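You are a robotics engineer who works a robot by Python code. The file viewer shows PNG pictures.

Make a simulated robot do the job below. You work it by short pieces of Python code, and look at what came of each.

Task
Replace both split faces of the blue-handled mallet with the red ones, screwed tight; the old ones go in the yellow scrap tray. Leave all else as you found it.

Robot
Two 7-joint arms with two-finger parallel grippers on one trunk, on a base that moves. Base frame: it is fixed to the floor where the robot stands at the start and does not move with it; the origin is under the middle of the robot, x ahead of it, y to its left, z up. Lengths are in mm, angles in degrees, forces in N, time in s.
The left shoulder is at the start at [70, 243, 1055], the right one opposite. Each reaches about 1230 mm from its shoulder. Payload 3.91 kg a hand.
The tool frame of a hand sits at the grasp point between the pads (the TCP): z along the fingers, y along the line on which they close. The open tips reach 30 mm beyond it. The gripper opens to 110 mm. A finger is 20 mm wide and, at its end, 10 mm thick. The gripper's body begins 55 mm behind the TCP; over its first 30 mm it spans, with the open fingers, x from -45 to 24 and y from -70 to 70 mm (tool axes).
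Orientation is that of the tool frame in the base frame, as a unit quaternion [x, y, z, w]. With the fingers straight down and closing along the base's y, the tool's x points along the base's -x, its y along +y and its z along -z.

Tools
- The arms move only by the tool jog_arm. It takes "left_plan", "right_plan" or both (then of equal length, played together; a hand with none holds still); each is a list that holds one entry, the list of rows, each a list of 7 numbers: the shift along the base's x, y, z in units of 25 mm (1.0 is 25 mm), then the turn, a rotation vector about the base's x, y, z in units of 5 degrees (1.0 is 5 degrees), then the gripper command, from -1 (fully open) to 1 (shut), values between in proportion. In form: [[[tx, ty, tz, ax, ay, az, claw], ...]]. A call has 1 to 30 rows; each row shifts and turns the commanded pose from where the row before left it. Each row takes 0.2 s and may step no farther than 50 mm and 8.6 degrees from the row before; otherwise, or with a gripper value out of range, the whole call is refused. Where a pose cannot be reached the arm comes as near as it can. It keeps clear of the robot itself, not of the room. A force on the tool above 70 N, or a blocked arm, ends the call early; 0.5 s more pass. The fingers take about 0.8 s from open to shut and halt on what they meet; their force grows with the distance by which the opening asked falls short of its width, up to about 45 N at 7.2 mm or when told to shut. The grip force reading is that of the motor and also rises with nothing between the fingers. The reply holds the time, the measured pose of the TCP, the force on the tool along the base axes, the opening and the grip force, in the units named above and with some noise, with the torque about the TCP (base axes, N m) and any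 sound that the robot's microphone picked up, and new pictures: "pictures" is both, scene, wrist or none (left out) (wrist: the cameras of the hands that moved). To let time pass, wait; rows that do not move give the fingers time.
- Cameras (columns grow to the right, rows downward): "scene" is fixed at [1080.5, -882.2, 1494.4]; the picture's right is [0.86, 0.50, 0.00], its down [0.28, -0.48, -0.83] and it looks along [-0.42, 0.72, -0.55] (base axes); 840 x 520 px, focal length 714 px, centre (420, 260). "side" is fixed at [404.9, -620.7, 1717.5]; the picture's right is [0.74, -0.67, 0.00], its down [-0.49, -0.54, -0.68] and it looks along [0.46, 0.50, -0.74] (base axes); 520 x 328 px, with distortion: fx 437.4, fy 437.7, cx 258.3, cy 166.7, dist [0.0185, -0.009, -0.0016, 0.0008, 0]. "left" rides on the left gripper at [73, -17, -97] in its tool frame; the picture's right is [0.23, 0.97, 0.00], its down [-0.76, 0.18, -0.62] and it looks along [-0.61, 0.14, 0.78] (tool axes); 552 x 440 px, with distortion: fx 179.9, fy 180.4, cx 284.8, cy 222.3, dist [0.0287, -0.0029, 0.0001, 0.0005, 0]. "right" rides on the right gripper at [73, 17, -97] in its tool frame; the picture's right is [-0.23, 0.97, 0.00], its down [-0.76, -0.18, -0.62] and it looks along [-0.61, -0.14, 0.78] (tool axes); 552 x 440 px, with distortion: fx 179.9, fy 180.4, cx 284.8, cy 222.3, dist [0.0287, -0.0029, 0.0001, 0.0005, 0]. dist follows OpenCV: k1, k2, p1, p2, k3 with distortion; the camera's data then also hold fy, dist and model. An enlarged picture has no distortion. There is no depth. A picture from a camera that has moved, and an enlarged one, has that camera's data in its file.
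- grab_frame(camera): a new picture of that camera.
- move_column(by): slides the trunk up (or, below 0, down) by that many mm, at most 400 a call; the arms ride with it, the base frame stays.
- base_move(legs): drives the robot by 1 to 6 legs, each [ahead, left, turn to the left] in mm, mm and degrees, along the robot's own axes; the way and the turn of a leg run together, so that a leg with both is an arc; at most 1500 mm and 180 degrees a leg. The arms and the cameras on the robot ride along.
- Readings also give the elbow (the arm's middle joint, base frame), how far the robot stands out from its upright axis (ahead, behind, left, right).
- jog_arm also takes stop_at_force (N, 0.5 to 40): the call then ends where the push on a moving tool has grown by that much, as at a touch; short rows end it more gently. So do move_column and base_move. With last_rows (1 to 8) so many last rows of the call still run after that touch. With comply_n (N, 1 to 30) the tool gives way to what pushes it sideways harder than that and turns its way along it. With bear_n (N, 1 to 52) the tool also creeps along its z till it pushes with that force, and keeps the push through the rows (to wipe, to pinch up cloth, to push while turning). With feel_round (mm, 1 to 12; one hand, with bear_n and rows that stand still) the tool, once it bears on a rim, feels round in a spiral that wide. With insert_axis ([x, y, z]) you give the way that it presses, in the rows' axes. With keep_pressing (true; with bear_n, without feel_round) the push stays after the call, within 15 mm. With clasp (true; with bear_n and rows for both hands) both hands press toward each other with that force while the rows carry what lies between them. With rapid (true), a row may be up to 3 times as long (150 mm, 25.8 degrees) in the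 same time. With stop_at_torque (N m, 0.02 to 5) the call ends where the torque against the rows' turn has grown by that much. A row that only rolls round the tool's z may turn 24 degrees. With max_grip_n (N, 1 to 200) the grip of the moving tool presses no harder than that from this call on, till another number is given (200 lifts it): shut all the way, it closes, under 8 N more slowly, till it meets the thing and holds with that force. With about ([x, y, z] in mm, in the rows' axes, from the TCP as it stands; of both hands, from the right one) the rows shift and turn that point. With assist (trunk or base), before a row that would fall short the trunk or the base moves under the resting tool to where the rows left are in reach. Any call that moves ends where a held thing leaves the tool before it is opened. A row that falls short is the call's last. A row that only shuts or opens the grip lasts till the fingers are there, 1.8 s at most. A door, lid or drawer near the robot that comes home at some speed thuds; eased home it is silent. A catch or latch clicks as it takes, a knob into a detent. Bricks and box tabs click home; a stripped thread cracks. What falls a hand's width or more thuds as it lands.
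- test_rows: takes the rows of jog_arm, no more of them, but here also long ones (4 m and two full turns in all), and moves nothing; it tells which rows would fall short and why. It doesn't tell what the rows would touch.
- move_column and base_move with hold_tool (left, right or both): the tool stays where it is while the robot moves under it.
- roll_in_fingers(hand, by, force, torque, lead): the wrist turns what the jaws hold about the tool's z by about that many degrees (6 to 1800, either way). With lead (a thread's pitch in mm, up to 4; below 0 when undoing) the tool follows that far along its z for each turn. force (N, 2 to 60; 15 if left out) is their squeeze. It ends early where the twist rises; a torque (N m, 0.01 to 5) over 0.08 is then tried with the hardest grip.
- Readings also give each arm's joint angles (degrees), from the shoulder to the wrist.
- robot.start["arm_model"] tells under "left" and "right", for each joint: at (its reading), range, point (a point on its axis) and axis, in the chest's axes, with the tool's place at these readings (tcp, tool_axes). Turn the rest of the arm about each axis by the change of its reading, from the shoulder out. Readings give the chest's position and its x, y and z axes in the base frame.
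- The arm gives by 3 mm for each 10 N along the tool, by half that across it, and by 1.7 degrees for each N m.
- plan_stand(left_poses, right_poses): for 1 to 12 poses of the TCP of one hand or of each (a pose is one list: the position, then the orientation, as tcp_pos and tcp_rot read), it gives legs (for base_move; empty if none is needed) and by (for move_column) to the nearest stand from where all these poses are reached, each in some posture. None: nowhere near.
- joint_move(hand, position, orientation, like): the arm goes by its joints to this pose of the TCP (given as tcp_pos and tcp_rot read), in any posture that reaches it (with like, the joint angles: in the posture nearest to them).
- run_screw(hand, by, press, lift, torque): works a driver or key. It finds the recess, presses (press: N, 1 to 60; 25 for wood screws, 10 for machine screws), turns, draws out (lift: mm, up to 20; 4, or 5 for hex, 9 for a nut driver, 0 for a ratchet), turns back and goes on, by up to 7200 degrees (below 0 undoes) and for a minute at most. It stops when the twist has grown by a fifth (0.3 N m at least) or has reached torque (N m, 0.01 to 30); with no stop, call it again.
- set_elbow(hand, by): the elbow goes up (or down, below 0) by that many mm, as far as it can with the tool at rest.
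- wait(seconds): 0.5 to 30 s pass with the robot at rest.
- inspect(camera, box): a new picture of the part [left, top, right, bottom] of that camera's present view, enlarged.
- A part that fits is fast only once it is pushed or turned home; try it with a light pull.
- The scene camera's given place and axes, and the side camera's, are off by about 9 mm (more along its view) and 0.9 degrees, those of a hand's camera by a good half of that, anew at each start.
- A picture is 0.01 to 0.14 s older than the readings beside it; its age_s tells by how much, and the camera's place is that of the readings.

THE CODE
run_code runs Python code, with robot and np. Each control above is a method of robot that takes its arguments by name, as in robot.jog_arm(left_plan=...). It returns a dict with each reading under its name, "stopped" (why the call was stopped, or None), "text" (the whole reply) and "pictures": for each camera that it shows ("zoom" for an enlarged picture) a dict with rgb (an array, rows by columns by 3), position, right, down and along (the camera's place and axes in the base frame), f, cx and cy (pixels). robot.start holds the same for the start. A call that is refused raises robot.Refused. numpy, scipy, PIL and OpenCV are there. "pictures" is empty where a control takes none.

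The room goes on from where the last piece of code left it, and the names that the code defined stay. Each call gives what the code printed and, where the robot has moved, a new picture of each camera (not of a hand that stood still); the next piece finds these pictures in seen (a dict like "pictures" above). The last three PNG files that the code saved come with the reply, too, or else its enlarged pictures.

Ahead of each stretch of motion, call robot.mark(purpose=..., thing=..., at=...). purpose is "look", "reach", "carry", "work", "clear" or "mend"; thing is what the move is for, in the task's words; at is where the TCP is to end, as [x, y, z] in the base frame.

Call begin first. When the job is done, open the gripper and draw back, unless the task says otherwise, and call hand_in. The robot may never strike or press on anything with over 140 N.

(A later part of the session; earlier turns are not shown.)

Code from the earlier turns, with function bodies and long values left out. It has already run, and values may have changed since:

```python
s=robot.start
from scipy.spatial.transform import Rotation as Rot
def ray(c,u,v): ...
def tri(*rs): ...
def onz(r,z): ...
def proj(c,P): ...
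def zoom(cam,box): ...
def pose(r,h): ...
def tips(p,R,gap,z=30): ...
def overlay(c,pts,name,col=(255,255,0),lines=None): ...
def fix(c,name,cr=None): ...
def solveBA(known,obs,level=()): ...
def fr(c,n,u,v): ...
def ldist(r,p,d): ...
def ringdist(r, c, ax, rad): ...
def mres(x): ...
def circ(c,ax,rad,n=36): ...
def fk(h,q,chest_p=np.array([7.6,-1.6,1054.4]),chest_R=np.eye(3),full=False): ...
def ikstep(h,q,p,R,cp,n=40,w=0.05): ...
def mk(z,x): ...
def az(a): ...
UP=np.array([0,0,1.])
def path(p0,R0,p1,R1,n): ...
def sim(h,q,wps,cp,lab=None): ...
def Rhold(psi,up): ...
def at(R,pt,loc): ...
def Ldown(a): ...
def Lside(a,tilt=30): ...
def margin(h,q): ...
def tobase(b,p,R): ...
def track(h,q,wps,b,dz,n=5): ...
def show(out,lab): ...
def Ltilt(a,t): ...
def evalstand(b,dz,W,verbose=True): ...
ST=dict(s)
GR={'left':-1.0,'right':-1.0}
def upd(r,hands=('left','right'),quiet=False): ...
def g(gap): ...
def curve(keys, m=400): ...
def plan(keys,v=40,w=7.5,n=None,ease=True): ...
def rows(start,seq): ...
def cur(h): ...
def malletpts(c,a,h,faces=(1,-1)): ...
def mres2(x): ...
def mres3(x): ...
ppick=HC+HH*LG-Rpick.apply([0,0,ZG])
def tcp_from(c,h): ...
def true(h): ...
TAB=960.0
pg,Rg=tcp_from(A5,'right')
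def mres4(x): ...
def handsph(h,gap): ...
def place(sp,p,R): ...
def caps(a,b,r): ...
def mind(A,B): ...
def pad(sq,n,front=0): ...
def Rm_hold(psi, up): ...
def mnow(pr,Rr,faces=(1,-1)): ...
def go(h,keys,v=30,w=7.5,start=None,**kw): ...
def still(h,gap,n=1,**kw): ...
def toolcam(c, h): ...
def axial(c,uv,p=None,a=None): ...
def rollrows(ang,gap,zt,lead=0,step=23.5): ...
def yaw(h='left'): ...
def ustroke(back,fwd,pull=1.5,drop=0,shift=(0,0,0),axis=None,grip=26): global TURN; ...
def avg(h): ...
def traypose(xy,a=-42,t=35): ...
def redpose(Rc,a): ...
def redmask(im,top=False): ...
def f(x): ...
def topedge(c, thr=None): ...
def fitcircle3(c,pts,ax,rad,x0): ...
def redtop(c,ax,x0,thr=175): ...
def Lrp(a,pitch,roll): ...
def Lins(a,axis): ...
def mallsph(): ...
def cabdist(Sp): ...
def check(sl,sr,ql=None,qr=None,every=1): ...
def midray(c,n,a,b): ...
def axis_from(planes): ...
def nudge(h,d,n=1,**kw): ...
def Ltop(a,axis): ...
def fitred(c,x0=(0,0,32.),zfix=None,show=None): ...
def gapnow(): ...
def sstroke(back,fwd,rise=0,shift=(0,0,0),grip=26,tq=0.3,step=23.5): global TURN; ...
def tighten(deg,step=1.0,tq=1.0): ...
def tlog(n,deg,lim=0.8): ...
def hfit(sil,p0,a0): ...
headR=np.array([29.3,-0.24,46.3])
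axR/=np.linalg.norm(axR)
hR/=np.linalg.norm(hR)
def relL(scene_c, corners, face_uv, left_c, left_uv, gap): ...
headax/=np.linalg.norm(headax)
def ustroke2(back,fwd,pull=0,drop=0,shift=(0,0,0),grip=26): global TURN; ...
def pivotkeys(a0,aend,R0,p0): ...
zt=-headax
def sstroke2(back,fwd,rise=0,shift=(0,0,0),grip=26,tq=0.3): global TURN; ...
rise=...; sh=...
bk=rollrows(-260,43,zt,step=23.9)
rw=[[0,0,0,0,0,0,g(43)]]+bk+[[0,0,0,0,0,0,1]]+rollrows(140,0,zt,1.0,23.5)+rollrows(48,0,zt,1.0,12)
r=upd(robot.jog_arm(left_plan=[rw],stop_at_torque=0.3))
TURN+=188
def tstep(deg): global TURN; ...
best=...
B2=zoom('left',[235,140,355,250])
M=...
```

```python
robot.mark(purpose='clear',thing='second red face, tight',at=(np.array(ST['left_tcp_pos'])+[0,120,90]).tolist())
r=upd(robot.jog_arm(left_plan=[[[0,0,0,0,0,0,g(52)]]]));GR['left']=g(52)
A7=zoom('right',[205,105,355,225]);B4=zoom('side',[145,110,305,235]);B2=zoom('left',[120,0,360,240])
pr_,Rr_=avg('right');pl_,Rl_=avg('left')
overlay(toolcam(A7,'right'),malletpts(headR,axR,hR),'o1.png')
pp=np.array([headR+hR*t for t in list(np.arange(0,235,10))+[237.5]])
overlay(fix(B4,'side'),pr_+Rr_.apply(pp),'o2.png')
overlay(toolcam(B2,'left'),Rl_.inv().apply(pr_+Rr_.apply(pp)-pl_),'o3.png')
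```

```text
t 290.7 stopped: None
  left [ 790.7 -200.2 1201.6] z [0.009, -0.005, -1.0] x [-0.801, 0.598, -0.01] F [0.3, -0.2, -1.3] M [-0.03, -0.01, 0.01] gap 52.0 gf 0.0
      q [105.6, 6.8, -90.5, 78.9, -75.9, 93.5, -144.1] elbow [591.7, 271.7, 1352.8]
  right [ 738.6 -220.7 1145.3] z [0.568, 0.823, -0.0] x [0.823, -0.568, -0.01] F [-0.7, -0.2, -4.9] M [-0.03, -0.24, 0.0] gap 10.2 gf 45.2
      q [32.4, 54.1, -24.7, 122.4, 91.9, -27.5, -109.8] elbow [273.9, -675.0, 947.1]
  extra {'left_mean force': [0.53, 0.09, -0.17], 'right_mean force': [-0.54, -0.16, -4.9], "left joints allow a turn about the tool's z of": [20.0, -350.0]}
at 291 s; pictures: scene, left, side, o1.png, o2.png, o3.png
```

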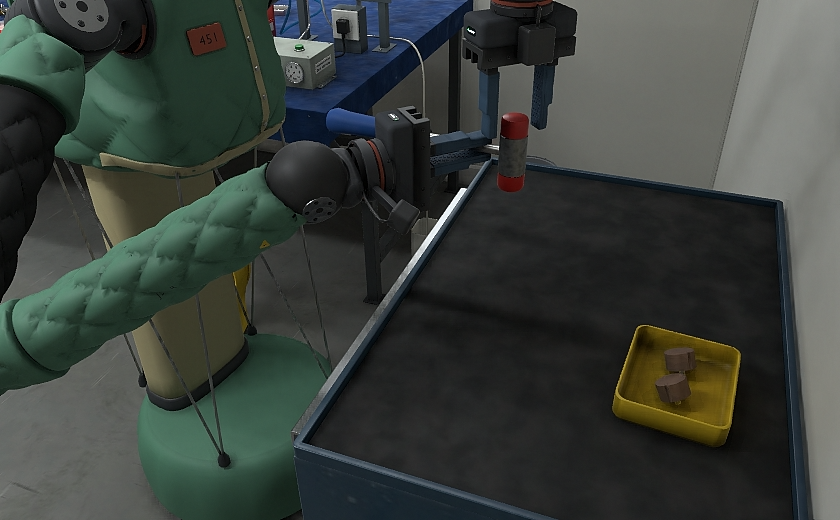

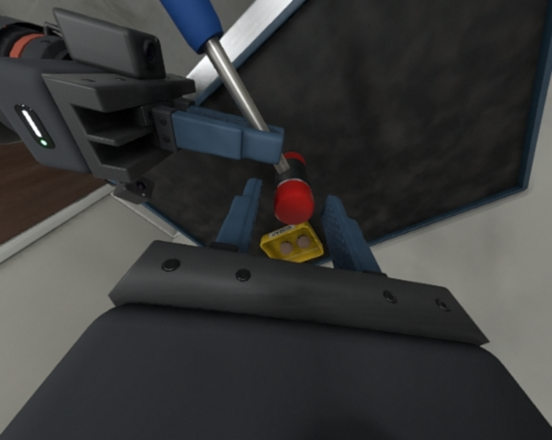

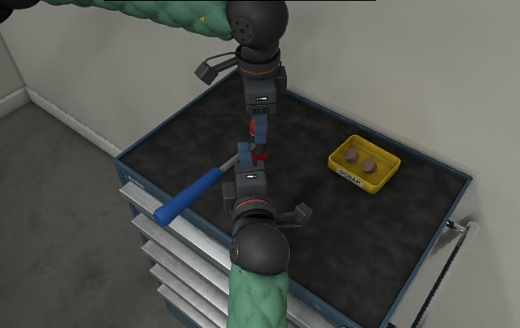

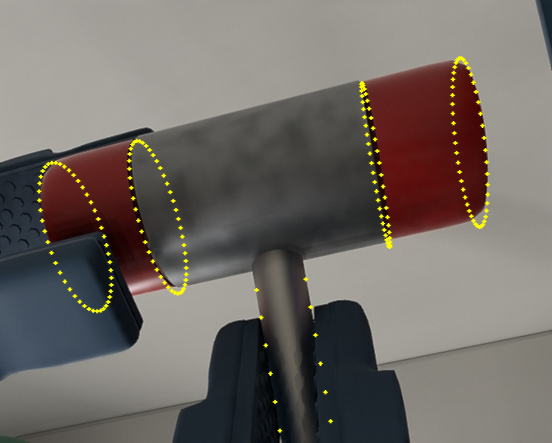

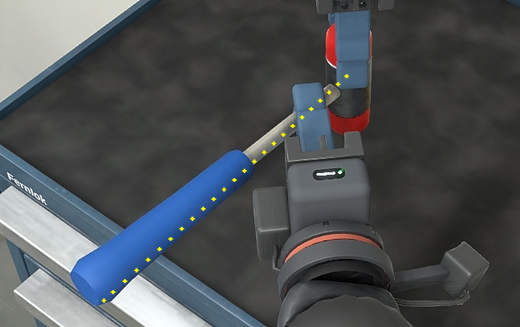

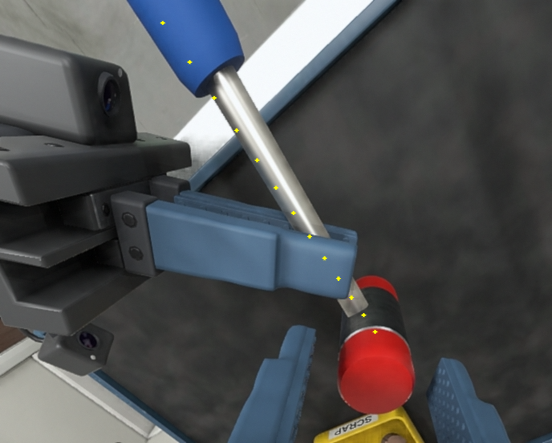

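```python
headR=np.array([30.0,-0.24,46.0]);hd=pr_+Rr_.apply(headR)
o,d=fr(B4,'side',87,287);n_=Rr_.apply(axR);butt=o+d*((hd-o)@n_)/(d@n_);print(butt,np.linalg.norm(butt-hd))
hnew=Rr_.inv().apply((butt-hd)/np.linalg.norm(butt-hd));print(hnew,np.degrees(np.arccos(hnew@hR)));hR=hnew
def frame(a,h):
    a=a/np.linalg.norm(a);h=h-a*(h@a);h/=np.linalg.norm(h);return np.c_[a,h,np.cross(a,h)]
def Rmal(haz,tilt):
    # handle level toward azimuth haz; tilt 0: lying as found, -90: the hand's -y end up, +90: its +y end up
    h=az(haz);a=az(haz+90)*np.cos(np.radians(tilt))+UP*np.sin(np.radians(tilt))
    return Rot.from_matrix(frame(a,h)@frame(axR,hR).T)
HOME=np.array([777.2,-124.2,TAB+15.5]);HAZ=-80.5
Rput=Rmal(HAZ,0);pput=at(Rput,HOME,headR);print(pput,ppick,np.degrees((Rput*Rg.inv()).magnitude()),np.degrees((Rput*Rr_.inv()).magnitude()))
h0=np.degrees(np.arctan2(*(butt-hd)[[1,0]]))%360;print(h0,np.degrees((Rmal(h0,-90)*Rr_.inv()).magnitude()))
kl=[(pl_,Rl_,52),(pl_+[0,0,50],Rl_,60),(pl_+[10,210,85],Rl_,110)]
sl=plan(kl,v=35)
def putkeys(mids):
    ks=[(pr_,Rr_,0)]
    for haz,tilt,c in mids:
        R=Rmal(haz,tilt);ks.append((at(R,c,headR),R,0))
    ks+=[(pput+[0,0,30],Rput,0),(pput+[0,0,6],Rput,0)]
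    return ks
for name,mids in(('short',[(h0+25,-58,[787,-185,1125]),(h0+60,-25,[782,-150,1070])]),('short2',[(h0+8,-50,[787,-185,1125]),(h0+45,-10,[782,-150,1070])]),('short3',[(h0+45,-80,[787,-185,1125]),(h0+85,-45,[782,-150,1070])])):
    kr=putkeys(mids);sr=[(pr_,Rr_,0)]*3+plan(kr,v=25,w=7.5);n=max(len(sr),len(sl));print(name,n)
    check(pad(sl,n),pad(sr,n),every=3)
    print(robot.test_rows(left_plan=[rows(kl[0],pad(sl,n))],right_plan=[rows(kr[0],pad(sr,n))])['text'])
```

```text
[ 553.35 -226.79 1145.98] 237.644746946298
[-0.75  0.01 -0.66] 3.683143901567972
[ 785.79 -176.37  990.35] [ 785.37 -177.25  990.31] 0.6040462037440127 121.83752372953997
186.5352846698936 0.1527172886296155
short 23
0 h-h 36 Lh-mal 15 Larm-R 165 | table L 229 R 114 mal 138 Larm 348 Rarm 123 | mal-Rarm 94 err 0 0 [106, 6, -90, 78, -75, 95, -145] [32, 54, -25, 123, 92, -27, -109] [ 603.  262. 1353.]
3 h-h 91 Lh-mal 57 Larm-R 228 | table L 287 R 116 mal 138 Larm 389 Rarm 126 | mal-Rarm 94 err 0 0 [109, 11, -89, 79, -72, 98, -147] [33, 54, -25, 122, 96, -31, -115] [ 590.  302. 1381.]
6 h-h 142 Lh-mal 101 Larm-R 269 | table L 295 R 126 mal 130 Larm 407 Rarm 134 | mal-Rarm 94 err 0 0 [110, 19, -89, 85, -72, 99, -149] [39, 53, -26, 116, 106, -50, -136] [ 574.  383. 1380.]
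9 h-h 196 Lh-mal 149 Larm-R 310 | table L 296 R 134 mal 119 Larm 418 Rarm 135 | mal-Rarm 79 err 0 0 [110, 25, -89, 88, -72, 100, -152] [46, 51, -30, 111, 108, -66, -152] [ 556.  437. 1376.]
12 h-h 194 Lh-mal 160 Larm-R 324 | table L 296 R 121 mal 102 Larm 419 Rarm 118 | mal-Rarm 53 err 0 0 [110, 25, -89, 88, -72, 100, -152] [49, 47, -33, 107, 107, -77, -171] [ 555.  437. 1378.]
15 h-h 186 Lh-mal 185 Larm-R 305 | table L 296 R 92 mal 78 Larm 419 Rarm 62 | mal-Rarm 11 err 0 0 [111, 25, -90, 88, -72, 99, -152] [45, 33, -21, 104, 93, -99, -171] [ 555.  437. 1379.]
18 h-h 158 Lh-mal 211 Larm-R 294 | table L 296 R 66 mal 59 Larm 420 Rarm 37 | mal-Rarm 38 err 0 0 [111, 25, -90, 88, -71, 99, -153] [45, 30, -22, 101, 90, -103, -171] [ 554.  437. 1381.]
21 h-h 167 Lh-mal 263 Larm-R 321 | table L 296 R 18 mal 14 Larm 421 Rarm 22 | mal-Rarm 71 err 0 0 [111, 25, -90, 88, -71, 99, -153] [45, 33, -28, 100, 90, -99, -171] [ 554.  437. 1382.]
22 h-h 172 Lh-mal 271 Larm-R 329 | table L 296 R 9 mal 5 Larm 421 Rarm 19 | mal-Rarm 72 err 0 0 [111, 25, -90, 88, -71, 99, -153] [44, 33, -29, 100, 90, -99, -171] [ 554.  437. 1382.]
right hand would fall short: row 14, 15, 16, 17, 18, 19, 20, 21, 22, 23 (row 14: joint 7 at its end (1 is at the shoulder); short by 7.0 mm and 5.0 degrees; another posture of the arm reaches the last pose; with assist the robot looks for a place from which the rows are in reach)
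short2 25
0 h-h 36 Lh-mal 15 Larm-R 165 | table L 229 R 114 mal 138 Larm 348 Rarm 123 | mal-Rarm 94 err 0 0 [106, 6, -90, 78, -75, 95, -145] [32, 54, -25, 123, 92, -27, -109] [ 603.  262. 1353.]
3 h-h 91 Lh-mal 58 Larm-R 229 | table L 287 R 117 mal 137 Larm 389 Rarm 130 | mal-Rarm 94 err 0 0 [109, 11, -89, 79, -72, 98, -147] [33, 55, -26, 123, 91, -30, -110] [ 590.  302. 1381.]
6 h-h 139 Lh-mal 101 Larm-R 269 | table L 295 R 133 mal 130 Larm 407 Rarm 163 | mal-Rarm 94 err 0 0 [110, 19, -89, 85, -72, 99, -149] [43, 57, -32, 122, 87, -44, -117] [ 574.  383. 1380.]
9 h-h 176 Lh-mal 145 Larm-R 300 | table L 296 R 146 mal 123 Larm 418 Rarm 180 | mal-Rarm 94 err 0 0 [110, 25, -89, 88, -72, 100, -152] [50, 56, -38, 121, 85, -57, -129] [ 556.  437. 1376.]
12 h-h 172 Lh-mal 154 Larm-R 309 | table L 296 R 126 mal 111 Larm 419 Rarm 171 | mal-Rarm 83 err 0 0 [110, 25, -89, 88, -72, 100, -152] [54, 55, -41, 119, 87, -64, -150] [ 555.  437. 1378.]
15 h-h 171 Lh-mal 180 Larm-R 290 | table L 296 R 100 mal 91 Larm 419 Rarm 160 | mal-Rarm 68 err 0 0 [111, 25, -90, 88, -72, 99, -152] [57, 53, -46, 117, 86, -70, -170] [ 555.  437. 1379.]
18 h-h 154 Lh-mal 200 Larm-R 286 | table L 296 R 80 mal 73 Larm 420 Rarm 121 | mal-Rarm 62 err 0 0 [111, 25, -90, 88, -71, 99, -153] [54, 48, -42, 111, 92, -77, -171] [ 554.  437. 1381.]
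21 h-h 151 Lh-mal 229 Larm-R 296 | table L 296 R 52 mal 47 Larm 421 Rarm 49 | mal-Rarm 61 err 0 0 [111, 25, -90, 88, -71, 99, -153] [46, 35, -29, 103, 90, -96, -171] [ 554.  437. 1382.]
24 h-h 172 Lh-mal 271 Larm-R 329 | table L 296 R 9 mal 5 Larm 421 Rarm 19 | mal-Rarm 72 err 0 0 [111, 25, -90, 88, -71, 99, -153] [44, 33, -29, 100, 90, -99, -171] [ 553.  437. 1383.]
right hand would fall short: row 17, 18, 19, 20, 21, 22, 23, 24 (row 17: joint 7 at its end (1 is at the shoulder); short by 7.0 mm and 6.0 degrees; another posture of the arm reaches the last pose; with assist the robot looks for a place from which the rows are in reach)
short3 25
0 h-h 36 Lh-mal 15 Larm-R 165 | table L 229 R 114 mal 138 Larm 348 Rarm 123 | mal-Rarm 94 err 0 0 [106, 6, -90, 78, -75, 95, -145] [32, 54, -25, 123, 92, -27, -109] [ 603.  262. 1353.]
3 h-h 91 Lh-mal 58 Larm-R 229 | table L 287 R 114 mal 138 Larm 389 Rarm 118 | mal-Rarm 94 err 0 0 [109, 11, -89, 79, -72, 98, -147] [32, 54, -24, 121, 101, -31, -119] [ 590.  302. 1381.]
6 h-h 146 Lh-mal 106 Larm-R 269 | table L 295 R 110 mal 130 Larm 407 Rarm 83 | mal-Rarm 91 err 0 0 [110, 19, -89, 85, -72, 99, -149] [36, 47, -21, 109, 123, -57, -144] [ 574.  383. 1380.]
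9 h-h 202 Lh-mal 154 Larm-R 309 | table L 296 R 105 mal 117 Larm 418 Rarm 53 | mal-Rarm 53 err 0 0 [110, 25, -89, 88, -72, 100, -152] [43, 41, -24, 98, 131, -81, -155] [ 556.  437. 1376.]
12 h-h 208 Lh-mal 157 Larm-R 320 | table L 296 R 101 mal 102 Larm 419 Rarm 38 | mal-Rarm 5 err 0 0 [110, 25, -89, 88, -72, 100, -152] [49, 37, -28, 90, 128, -97, -171] [ 555.  437. 1378.]
15 h-h 206 Lh-mal 172 Larm-R 336 | table L 296 R 98 mal 79 Larm 419 Rarm 1 | mal-Rarm -44 err 0 18 [111, 25, -90, 88, -72, 99, -152] [50, 24, -19, 85, 114, -114, -171] [ 555.  437. 1379.]
18 h-h 183 Lh-mal 195 Larm-R 308 | table L 296 R 79 mal 62 Larm 420 Rarm 2 | mal-Rarm -2 err 0 24 [111, 25, -90, 88, -71, 99, -153] [49, 23, -19, 89, 102, -114, -171] [ 554.  437. 1381.]
21 h-h 154 Lh-mal 228 Larm-R 297 | table L 296 R 51 mal 44 Larm 421 Rarm 15 | mal-Rarm 48 err 0 0 [111, 25, -90, 88, -71, 99, -153] [45, 26, -21, 97, 90, -111, -171] [ 554.  437. 1382.]
24 h-h 172 Lh-mal 271 Larm-R 329 | table L 296 R 9 mal 5 Larm 421 Rarm 19 | mal-Rarm 72 err 0 0 [111, 25, -90, 88, -71, 99, -153] [44, 33, -29, 100, 90, -99, -171] [ 553.  437. 1383.]
right hand would fall short: row 15, 16, 17, 18, 19, 20, 21, 22, 23, 24 (row 15: joint 6, 7 at its end (1 is at the shoulder); short by 8.0 mm and 5.0 degrees; another posture of the arm reaches the last pose; with assist the robot looks for a place from which the rows are in reach)
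at 291 s; pictures: scene, side
```

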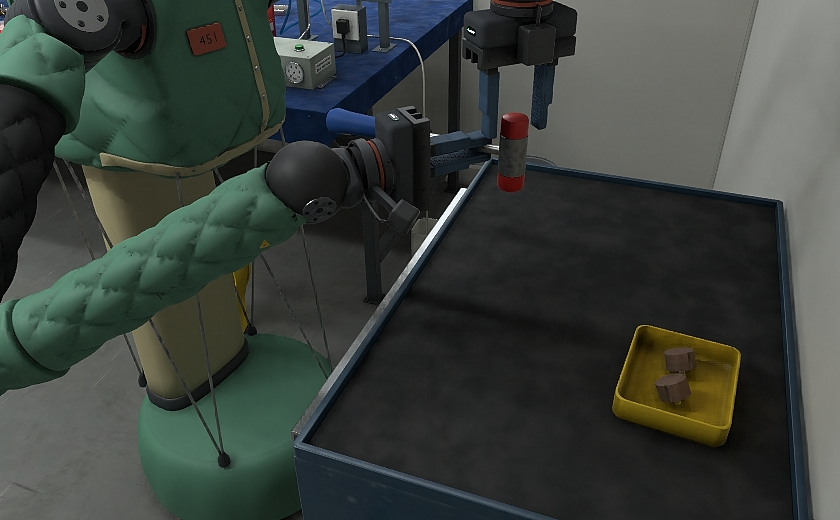

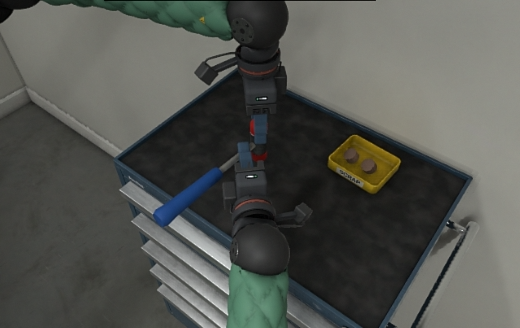

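```python
sr=[(pr_,Rr_,0)]*2
for a in np.cumsum([8,14,17,18,18,18,18,18,16,12]): sr.append((pr_,Rr_*Rot.from_euler('z',a,degrees=True),0))
Rk=sr[-1][1]
Rm1=Rmal(-81,68);Rm2=Rmal(-80.5,25)
kr=[(pr_,Rk,0),(at(Rm1,[772,-165,1108],headR),Rm1,0),(at(Rm2,[776,-138,1050],headR),Rm2,0),(pput+[0,0,24],Rput,0),(pput+[0,0,6],Rput,0)]
sr+=plan(kr,v=25,w=8.2);n=len(sr);print(n)
check(pad(sl,n),sr,every=2)
rl=rows(kl[0],pad(sl,n));rr=rows((pr_,Rr_),sr)
print(robot.test_rows(left_plan=[rl[:30]],right_plan=[rr[:30]])['text'])
```

```text
28
0 h-h 36 Lh-mal 15 Larm-R 165 | table L 229 R 114 mal 138 Larm 348 Rarm 123 | mal-Rarm 94 err 0 0 [106, 6, -90, 78, -75, 95, -145] [32, 54, -25, 123, 92, -27, -109] [ 603.  262. 1353.]
2 h-h 78 Lh-mal 56 Larm-R 221 | table L 279 R 113 mal 134 Larm 380 Rarm 123 | mal-Rarm 94 err 0 0 [109, 8, -89, 77, -73, 98, -146] [32, 55, -25, 123, 92, -27, -101] [ 594.  275. 1378.]
4 h-h 99 Lh-mal 97 Larm-R 261 | table L 291 R 101 mal 126 Larm 396 Rarm 124 | mal-Rarm 94 err 0 0 [110, 14, -89, 81, -72, 98, -147] [32, 55, -26, 123, 92, -27, -70] [ 586.  329. 1382.]
6 h-h 135 Lh-mal 135 Larm-R 267 | table L 295 R 84 mal 132 Larm 407 Rarm 125 | mal-Rarm 94 err 0 0 [110, 19, -89, 85, -72, 99, -149] [33, 56, -27, 123, 93, -26, -34] [ 574.  383. 1380.]
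8 h-h 172 Lh-mal 153 Larm-R 319 | table L 296 R 99 mal 130 Larm 416 Rarm 126 | mal-Rarm 94 err 0 0 [110, 24, -89, 88, -72, 100, -152] [34, 57, -28, 123, 93, -25, 2] [ 559.  428. 1377.]
10 h-h 181 Lh-mal 141 Larm-R 304 | table L 296 R 118 mal 127 Larm 418 Rarm 126 | mal-Rarm 94 err 0 0 [110, 25, -89, 88, -72, 100, -152] [35, 58, -29, 123, 94, -23, 36] [ 556.  437. 1377.]
12 h-h 182 Lh-mal 136 Larm-R 297 | table L 296 R 113 mal 126 Larm 419 Rarm 129 | mal-Rarm 94 err 0 0 [110, 25, -89, 88, -72, 100, -152] [36, 59, -31, 123, 91, -23, 55] [ 555.  437. 1378.]
14 h-h 189 Lh-mal 139 Larm-R 301 | table L 296 R 109 mal 116 Larm 419 Rarm 133 | mal-Rarm 94 err 0 0 [110, 25, -90, 88, -72, 99, -152] [40, 59, -35, 122, 83, -28, 78] [ 555.  437. 1379.]
16 h-h 200 Lh-mal 148 Larm-R 311 | table L 296 R 104 mal 106 Larm 420 Rarm 135 | mal-Rarm 94 err 0 0 [111, 25, -90, 88, -71, 99, -152] [42, 58, -36, 121, 81, -35, 94] [ 555.  437. 1380.]
18 h-h 207 Lh-mal 162 Larm-R 327 | table L 296 R 104 mal 93 Larm 420 Rarm 139 | mal-Rarm 94 err 0 0 [111, 25, -90, 88, -71, 99, -153] [46, 57, -38, 118, 84, -45, 104] [ 554.  437. 1381.]
20 h-h 180 Lh-mal 176 Larm-R 309 | table L 296 R 101 mal 78 Larm 420 Rarm 136 | mal-Rarm 94 err 0 0 [111, 25, -90, 88, -71, 99, -153] [51, 54, -42, 115, 89, -57, 112] [ 554.  437. 1381.]
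22 h-h 157 Lh-mal 197 Larm-R 295 | table L 296 R 78 mal 62 Larm 421 Rarm 123 | mal-Rarm 94 err 0 0 [111, 25, -90, 88, -71, 99, -153] [55, 51, -45, 110, 94, -68, 119] [ 554.  437. 1382.]
24 h-h 148 Lh-mal 224 Larm-R 294 | table L 296 R 54 mal 45 Larm 421 Rarm 101 | mal-Rarm 91 err 0 0 [111, 25, -90, 88, -71, 99, -153] [58, 47, -49, 105, 100, -77, 125] [ 553.  437. 1383.]
26 h-h 167 Lh-mal 263 Larm-R 322 | table L 296 R 18 mal 13 Larm 422 Rarm 72 | mal-Rarm 86 err 0 0 [111, 25, -91, 88, -71, 99, -153] [58, 45, -51, 100, 103, -82, 128] [ 553.  437. 1384.]
27 h-h 172 Lh-mal 271 Larm-R 329 | table L 296 R 9 mal 5 Larm 422 Rarm 67 | mal-Rarm 87 err 0 0 [111, 25, -91, 88, -71, 99, -153] [57, 45, -52, 100, 103, -82, 128] [ 553.  437. 1384.]
every row is in reach
at 291 s; pictures: scene, side
```

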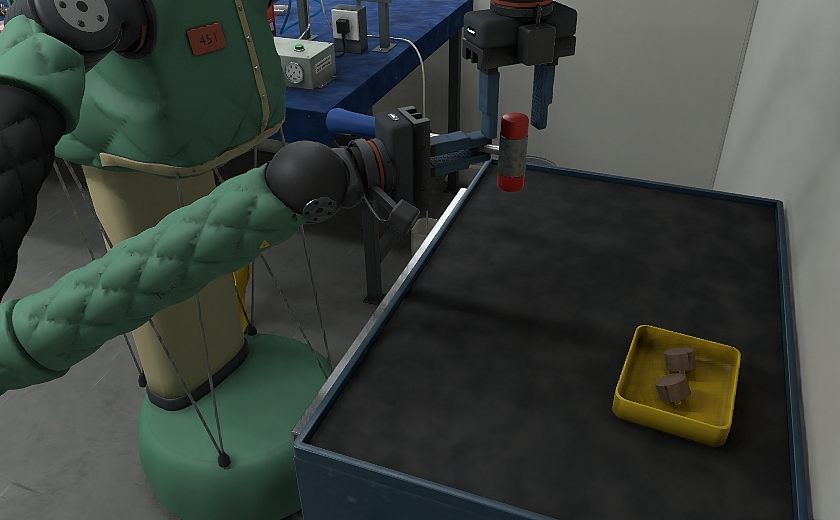

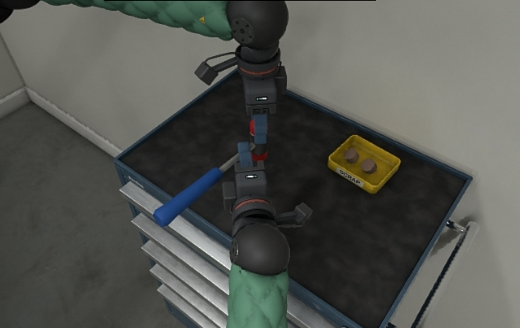

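```python
robot.mark(purpose='carry',thing='blue-handled mallet, back to its place',at=pput.tolist())
r=upd(robot.jog_arm(left_plan=[rl],right_plan=[rr]));GR['left']=-1
if not r['stopped']:
    r=nudge('right',(0,0,-9),4,stop_at_force=3)
A7=zoom('right',[205,105,355,225]);B4=zoom('side',[195,140,345,250]);B3=zoom('scene',[430,215,600,375])
```

```text
t 296.9 stopped: None
  left [ 800.7   10.6 1283. ] z [0.013, 0.006, -1.0] x [-0.775, 0.631, -0.006] F [-0.5, 0.7, 0.4] M [-0.03, 0.02, -0.01] gap 108.3 gf 0.1
      q [109.4, 25.4, -87.8, 88.7, -73.7, 100.4, -153.9] elbow [549.6, 439.6, 1380.2]
  right [ 784.8 -176.4  994.7] z [-0.1, 0.65, -0.754] x [-0.119, 0.744, 0.657] F [0.9, 0.3, -5.7] M [0.3, 0.03, -0.02] gap 10.2 gf 45.1
      q [61.2, 47.1, -56.7, 99.9, 104.9, -78.5, 126.4] elbow [423.3, -614.4, 1040.6]
  extra {"left joints allow a turn about the tool's z of": [20.0, -350.0], "right joints allow a turn about the tool's z of": [50.0, -300.0]}
t 298.1 stopped: stopped in row 3 (right hand): the force on the tool changed by as much as was asked; the commanded pose now lies on the row's line, as far along as the tool got
  right [ 786.5 -175.8  991.9] z [-0.103, 0.654, -0.749] x [-0.118, 0.74, 0.662] F [-0.1, -0.5, -4.4] M [0.2, 0.0, 0.03] gap 10.2 gf 45.0
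      q [60.8, 47.0, -56.6, 99.7, 105.1, -78.2, 126.0] elbow [420.0, -615.8, 1037.0]
  extra {"right joints allow a turn about the tool's z of": [50.0, -300.0], 'stopped in row 3 (right hand)': "the force on the tool changed by as much as was asked; the commanded pose now lies on the row's line, as far along as the tool got"}
at 298 s; pictures: scene, right, left, side, 354_zoom.png, 355_zoom.png, 356_zoom.png
```

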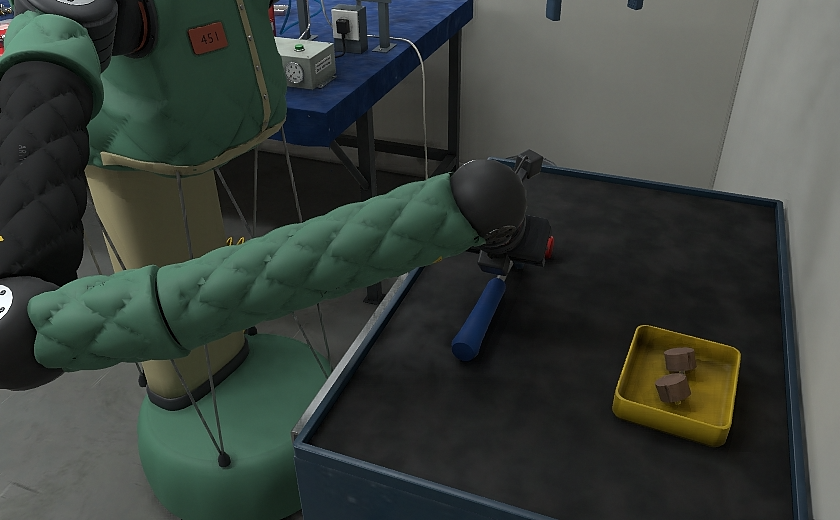

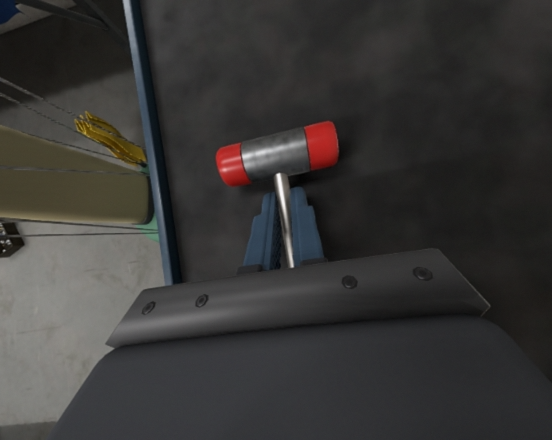

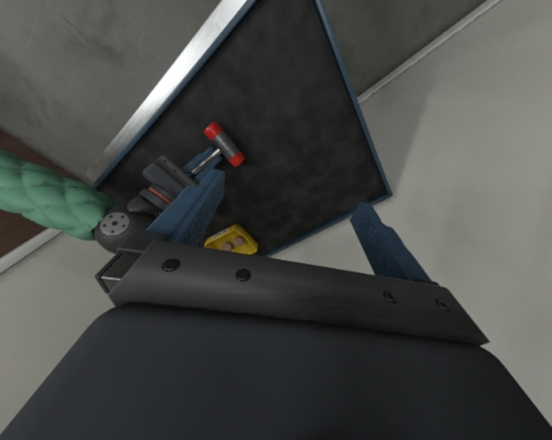

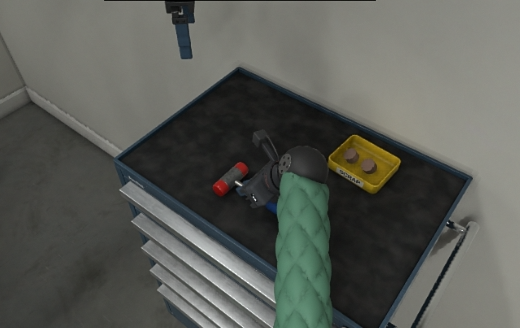

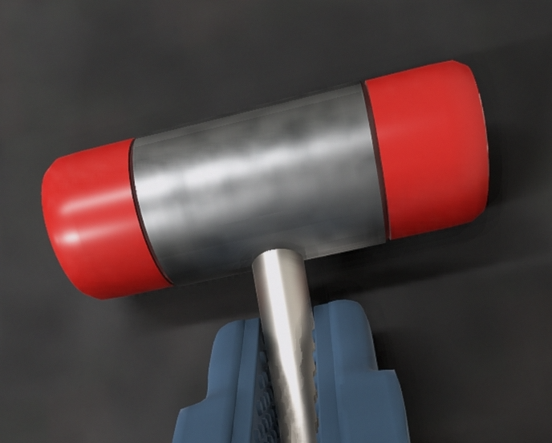

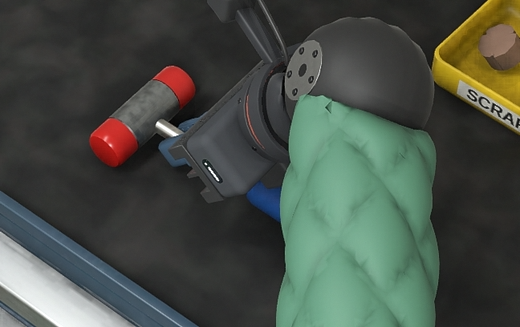

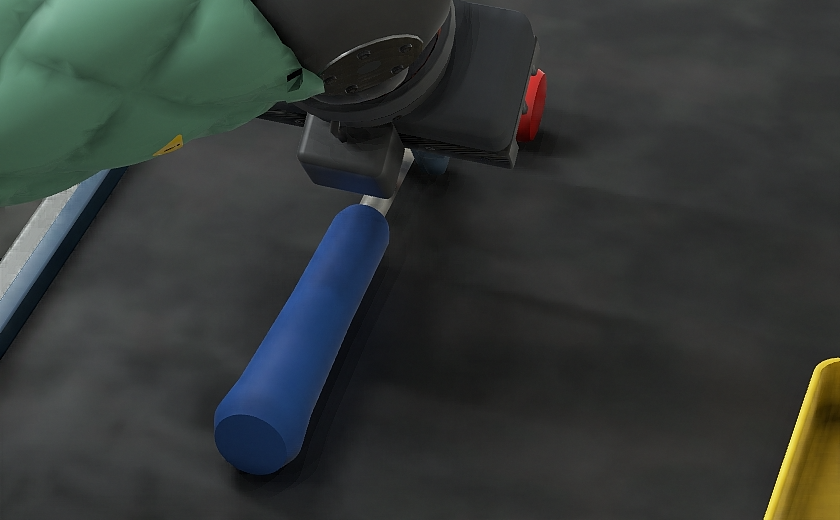

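```python
r=upd(robot.jog_arm(right_plan=[[[0,0,-0.06,0,0,0,1],[0,0,0,0,0,0,1]]]),['right'])
pr_,Rr_=avg('right');end=pr_-Rr_.apply([0,0,150])+[-30,-40,70]
robot.mark(purpose='clear',thing='blue-handled mallet, laid back',at=end.tolist())
k=[(pr_,Rr_,30),(pr_-Rr_.apply([0,0,45])+[0,0,8],Rr_,40),(end,Rr_,110)]
rw=[[0,0,0,0,0,0,g(30)]]+rows(k[0],plan(k,v=30))
r=upd(robot.jog_arm(right_plan=[rw]));GR['right']=-1
E1=zoom('right',[215,80,345,185]);E2=zoom('side',[195,120,420,255]);E3=zoom('scene',[600,315,760,455])
```

```text
t 298.5 stopped: None
  right [ 787.  -175.5  991.4] z [-0.102, 0.651, -0.753] x [-0.118, 0.743, 0.658] F [0.2, 0.0, -4.0] M [0.08, 0.01, 0.0] gap 10.2 gf 45.1
      q [60.9, 47.0, -56.7, 99.6, 104.9, -78.3, 126.1] elbow [422.5, -620.0, 1035.5]
  extra {"right joints allow a turn about the tool's z of": [50.0, -300.0]}
t 301.4 stopped: None
  left [ 800.8   10.2 1282.9] z [0.013, 0.006, -1.0] x [-0.775, 0.631, -0.006] F [-0.3, 0.5, -0.2] M [0.0, 0.01, 0.03] gap 108.3 gf 0.1
      q [109.5, 25.4, -87.7, 88.5, -73.7, 100.5, -154.1] elbow [544.0, 442.7, 1377.5]
  right [ 771.5 -315.  1172.1] z [-0.104, 0.652, -0.751] x [-0.125, 0.74, 0.661] F [0.2, 0.6, -0.2] M [-0.01, -0.01, 0.0] gap 109.9 gf 0.0
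      q [70.3, 55.6, -49.6, 97.4, 117.2, -92.4, 125.1] elbow [386.0, -672.3, 1117.7]
  extra {"right joints allow a turn about the tool's z of": [50.0, -300.0]}
at 301 s; pictures: scene, right, side, 361_zoom.png, 362_zoom.png, 363_zoom.png
```

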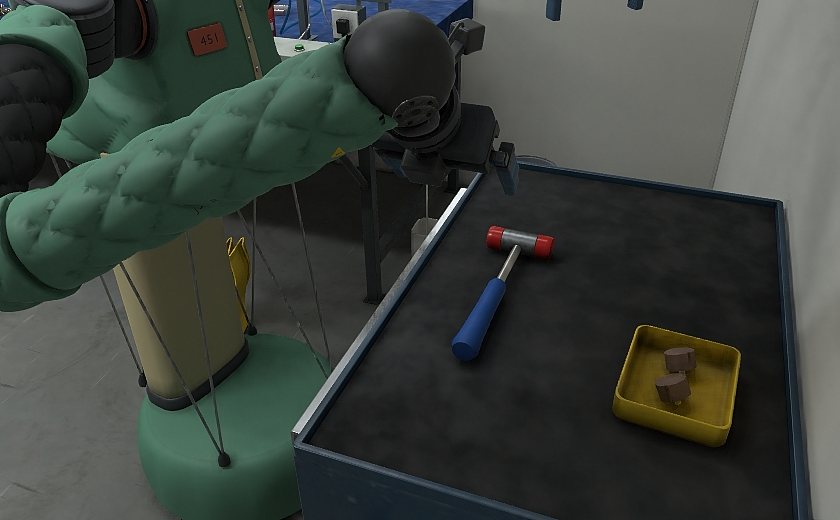

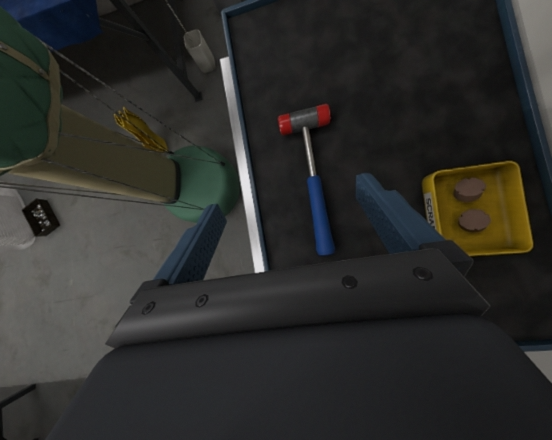

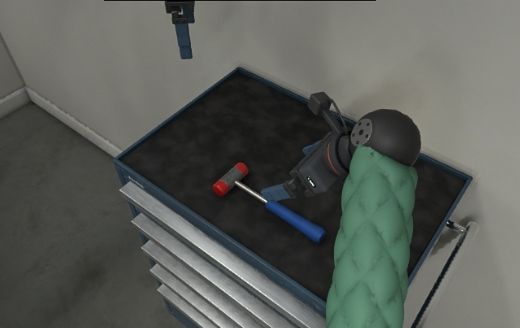

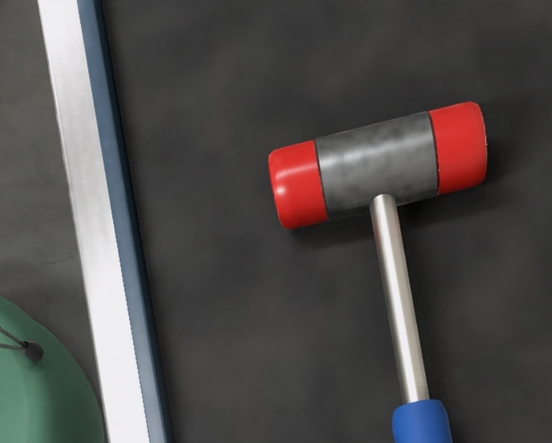

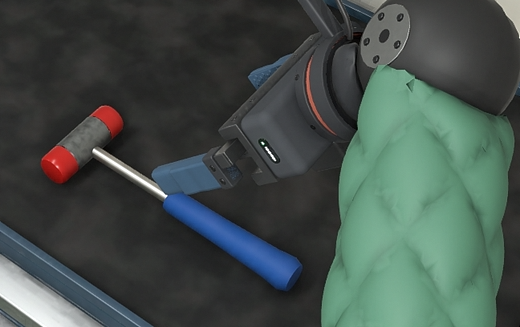

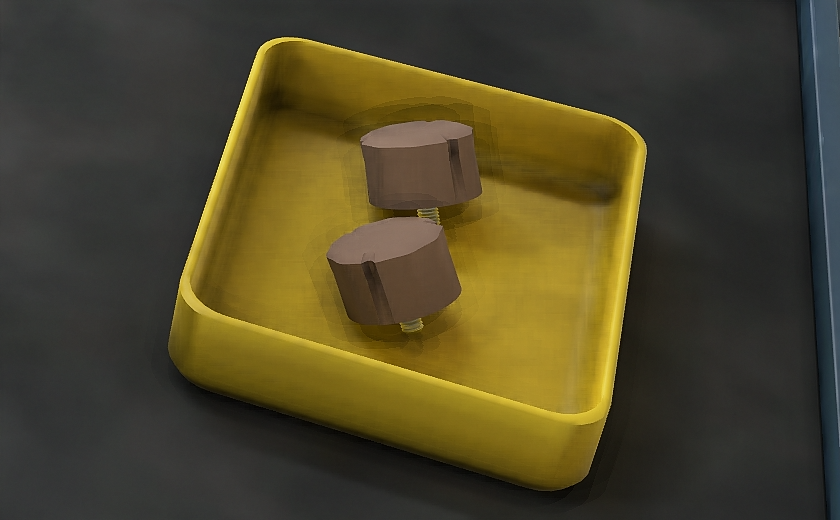

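Request:
hand_in()

```text
Handed in.
```

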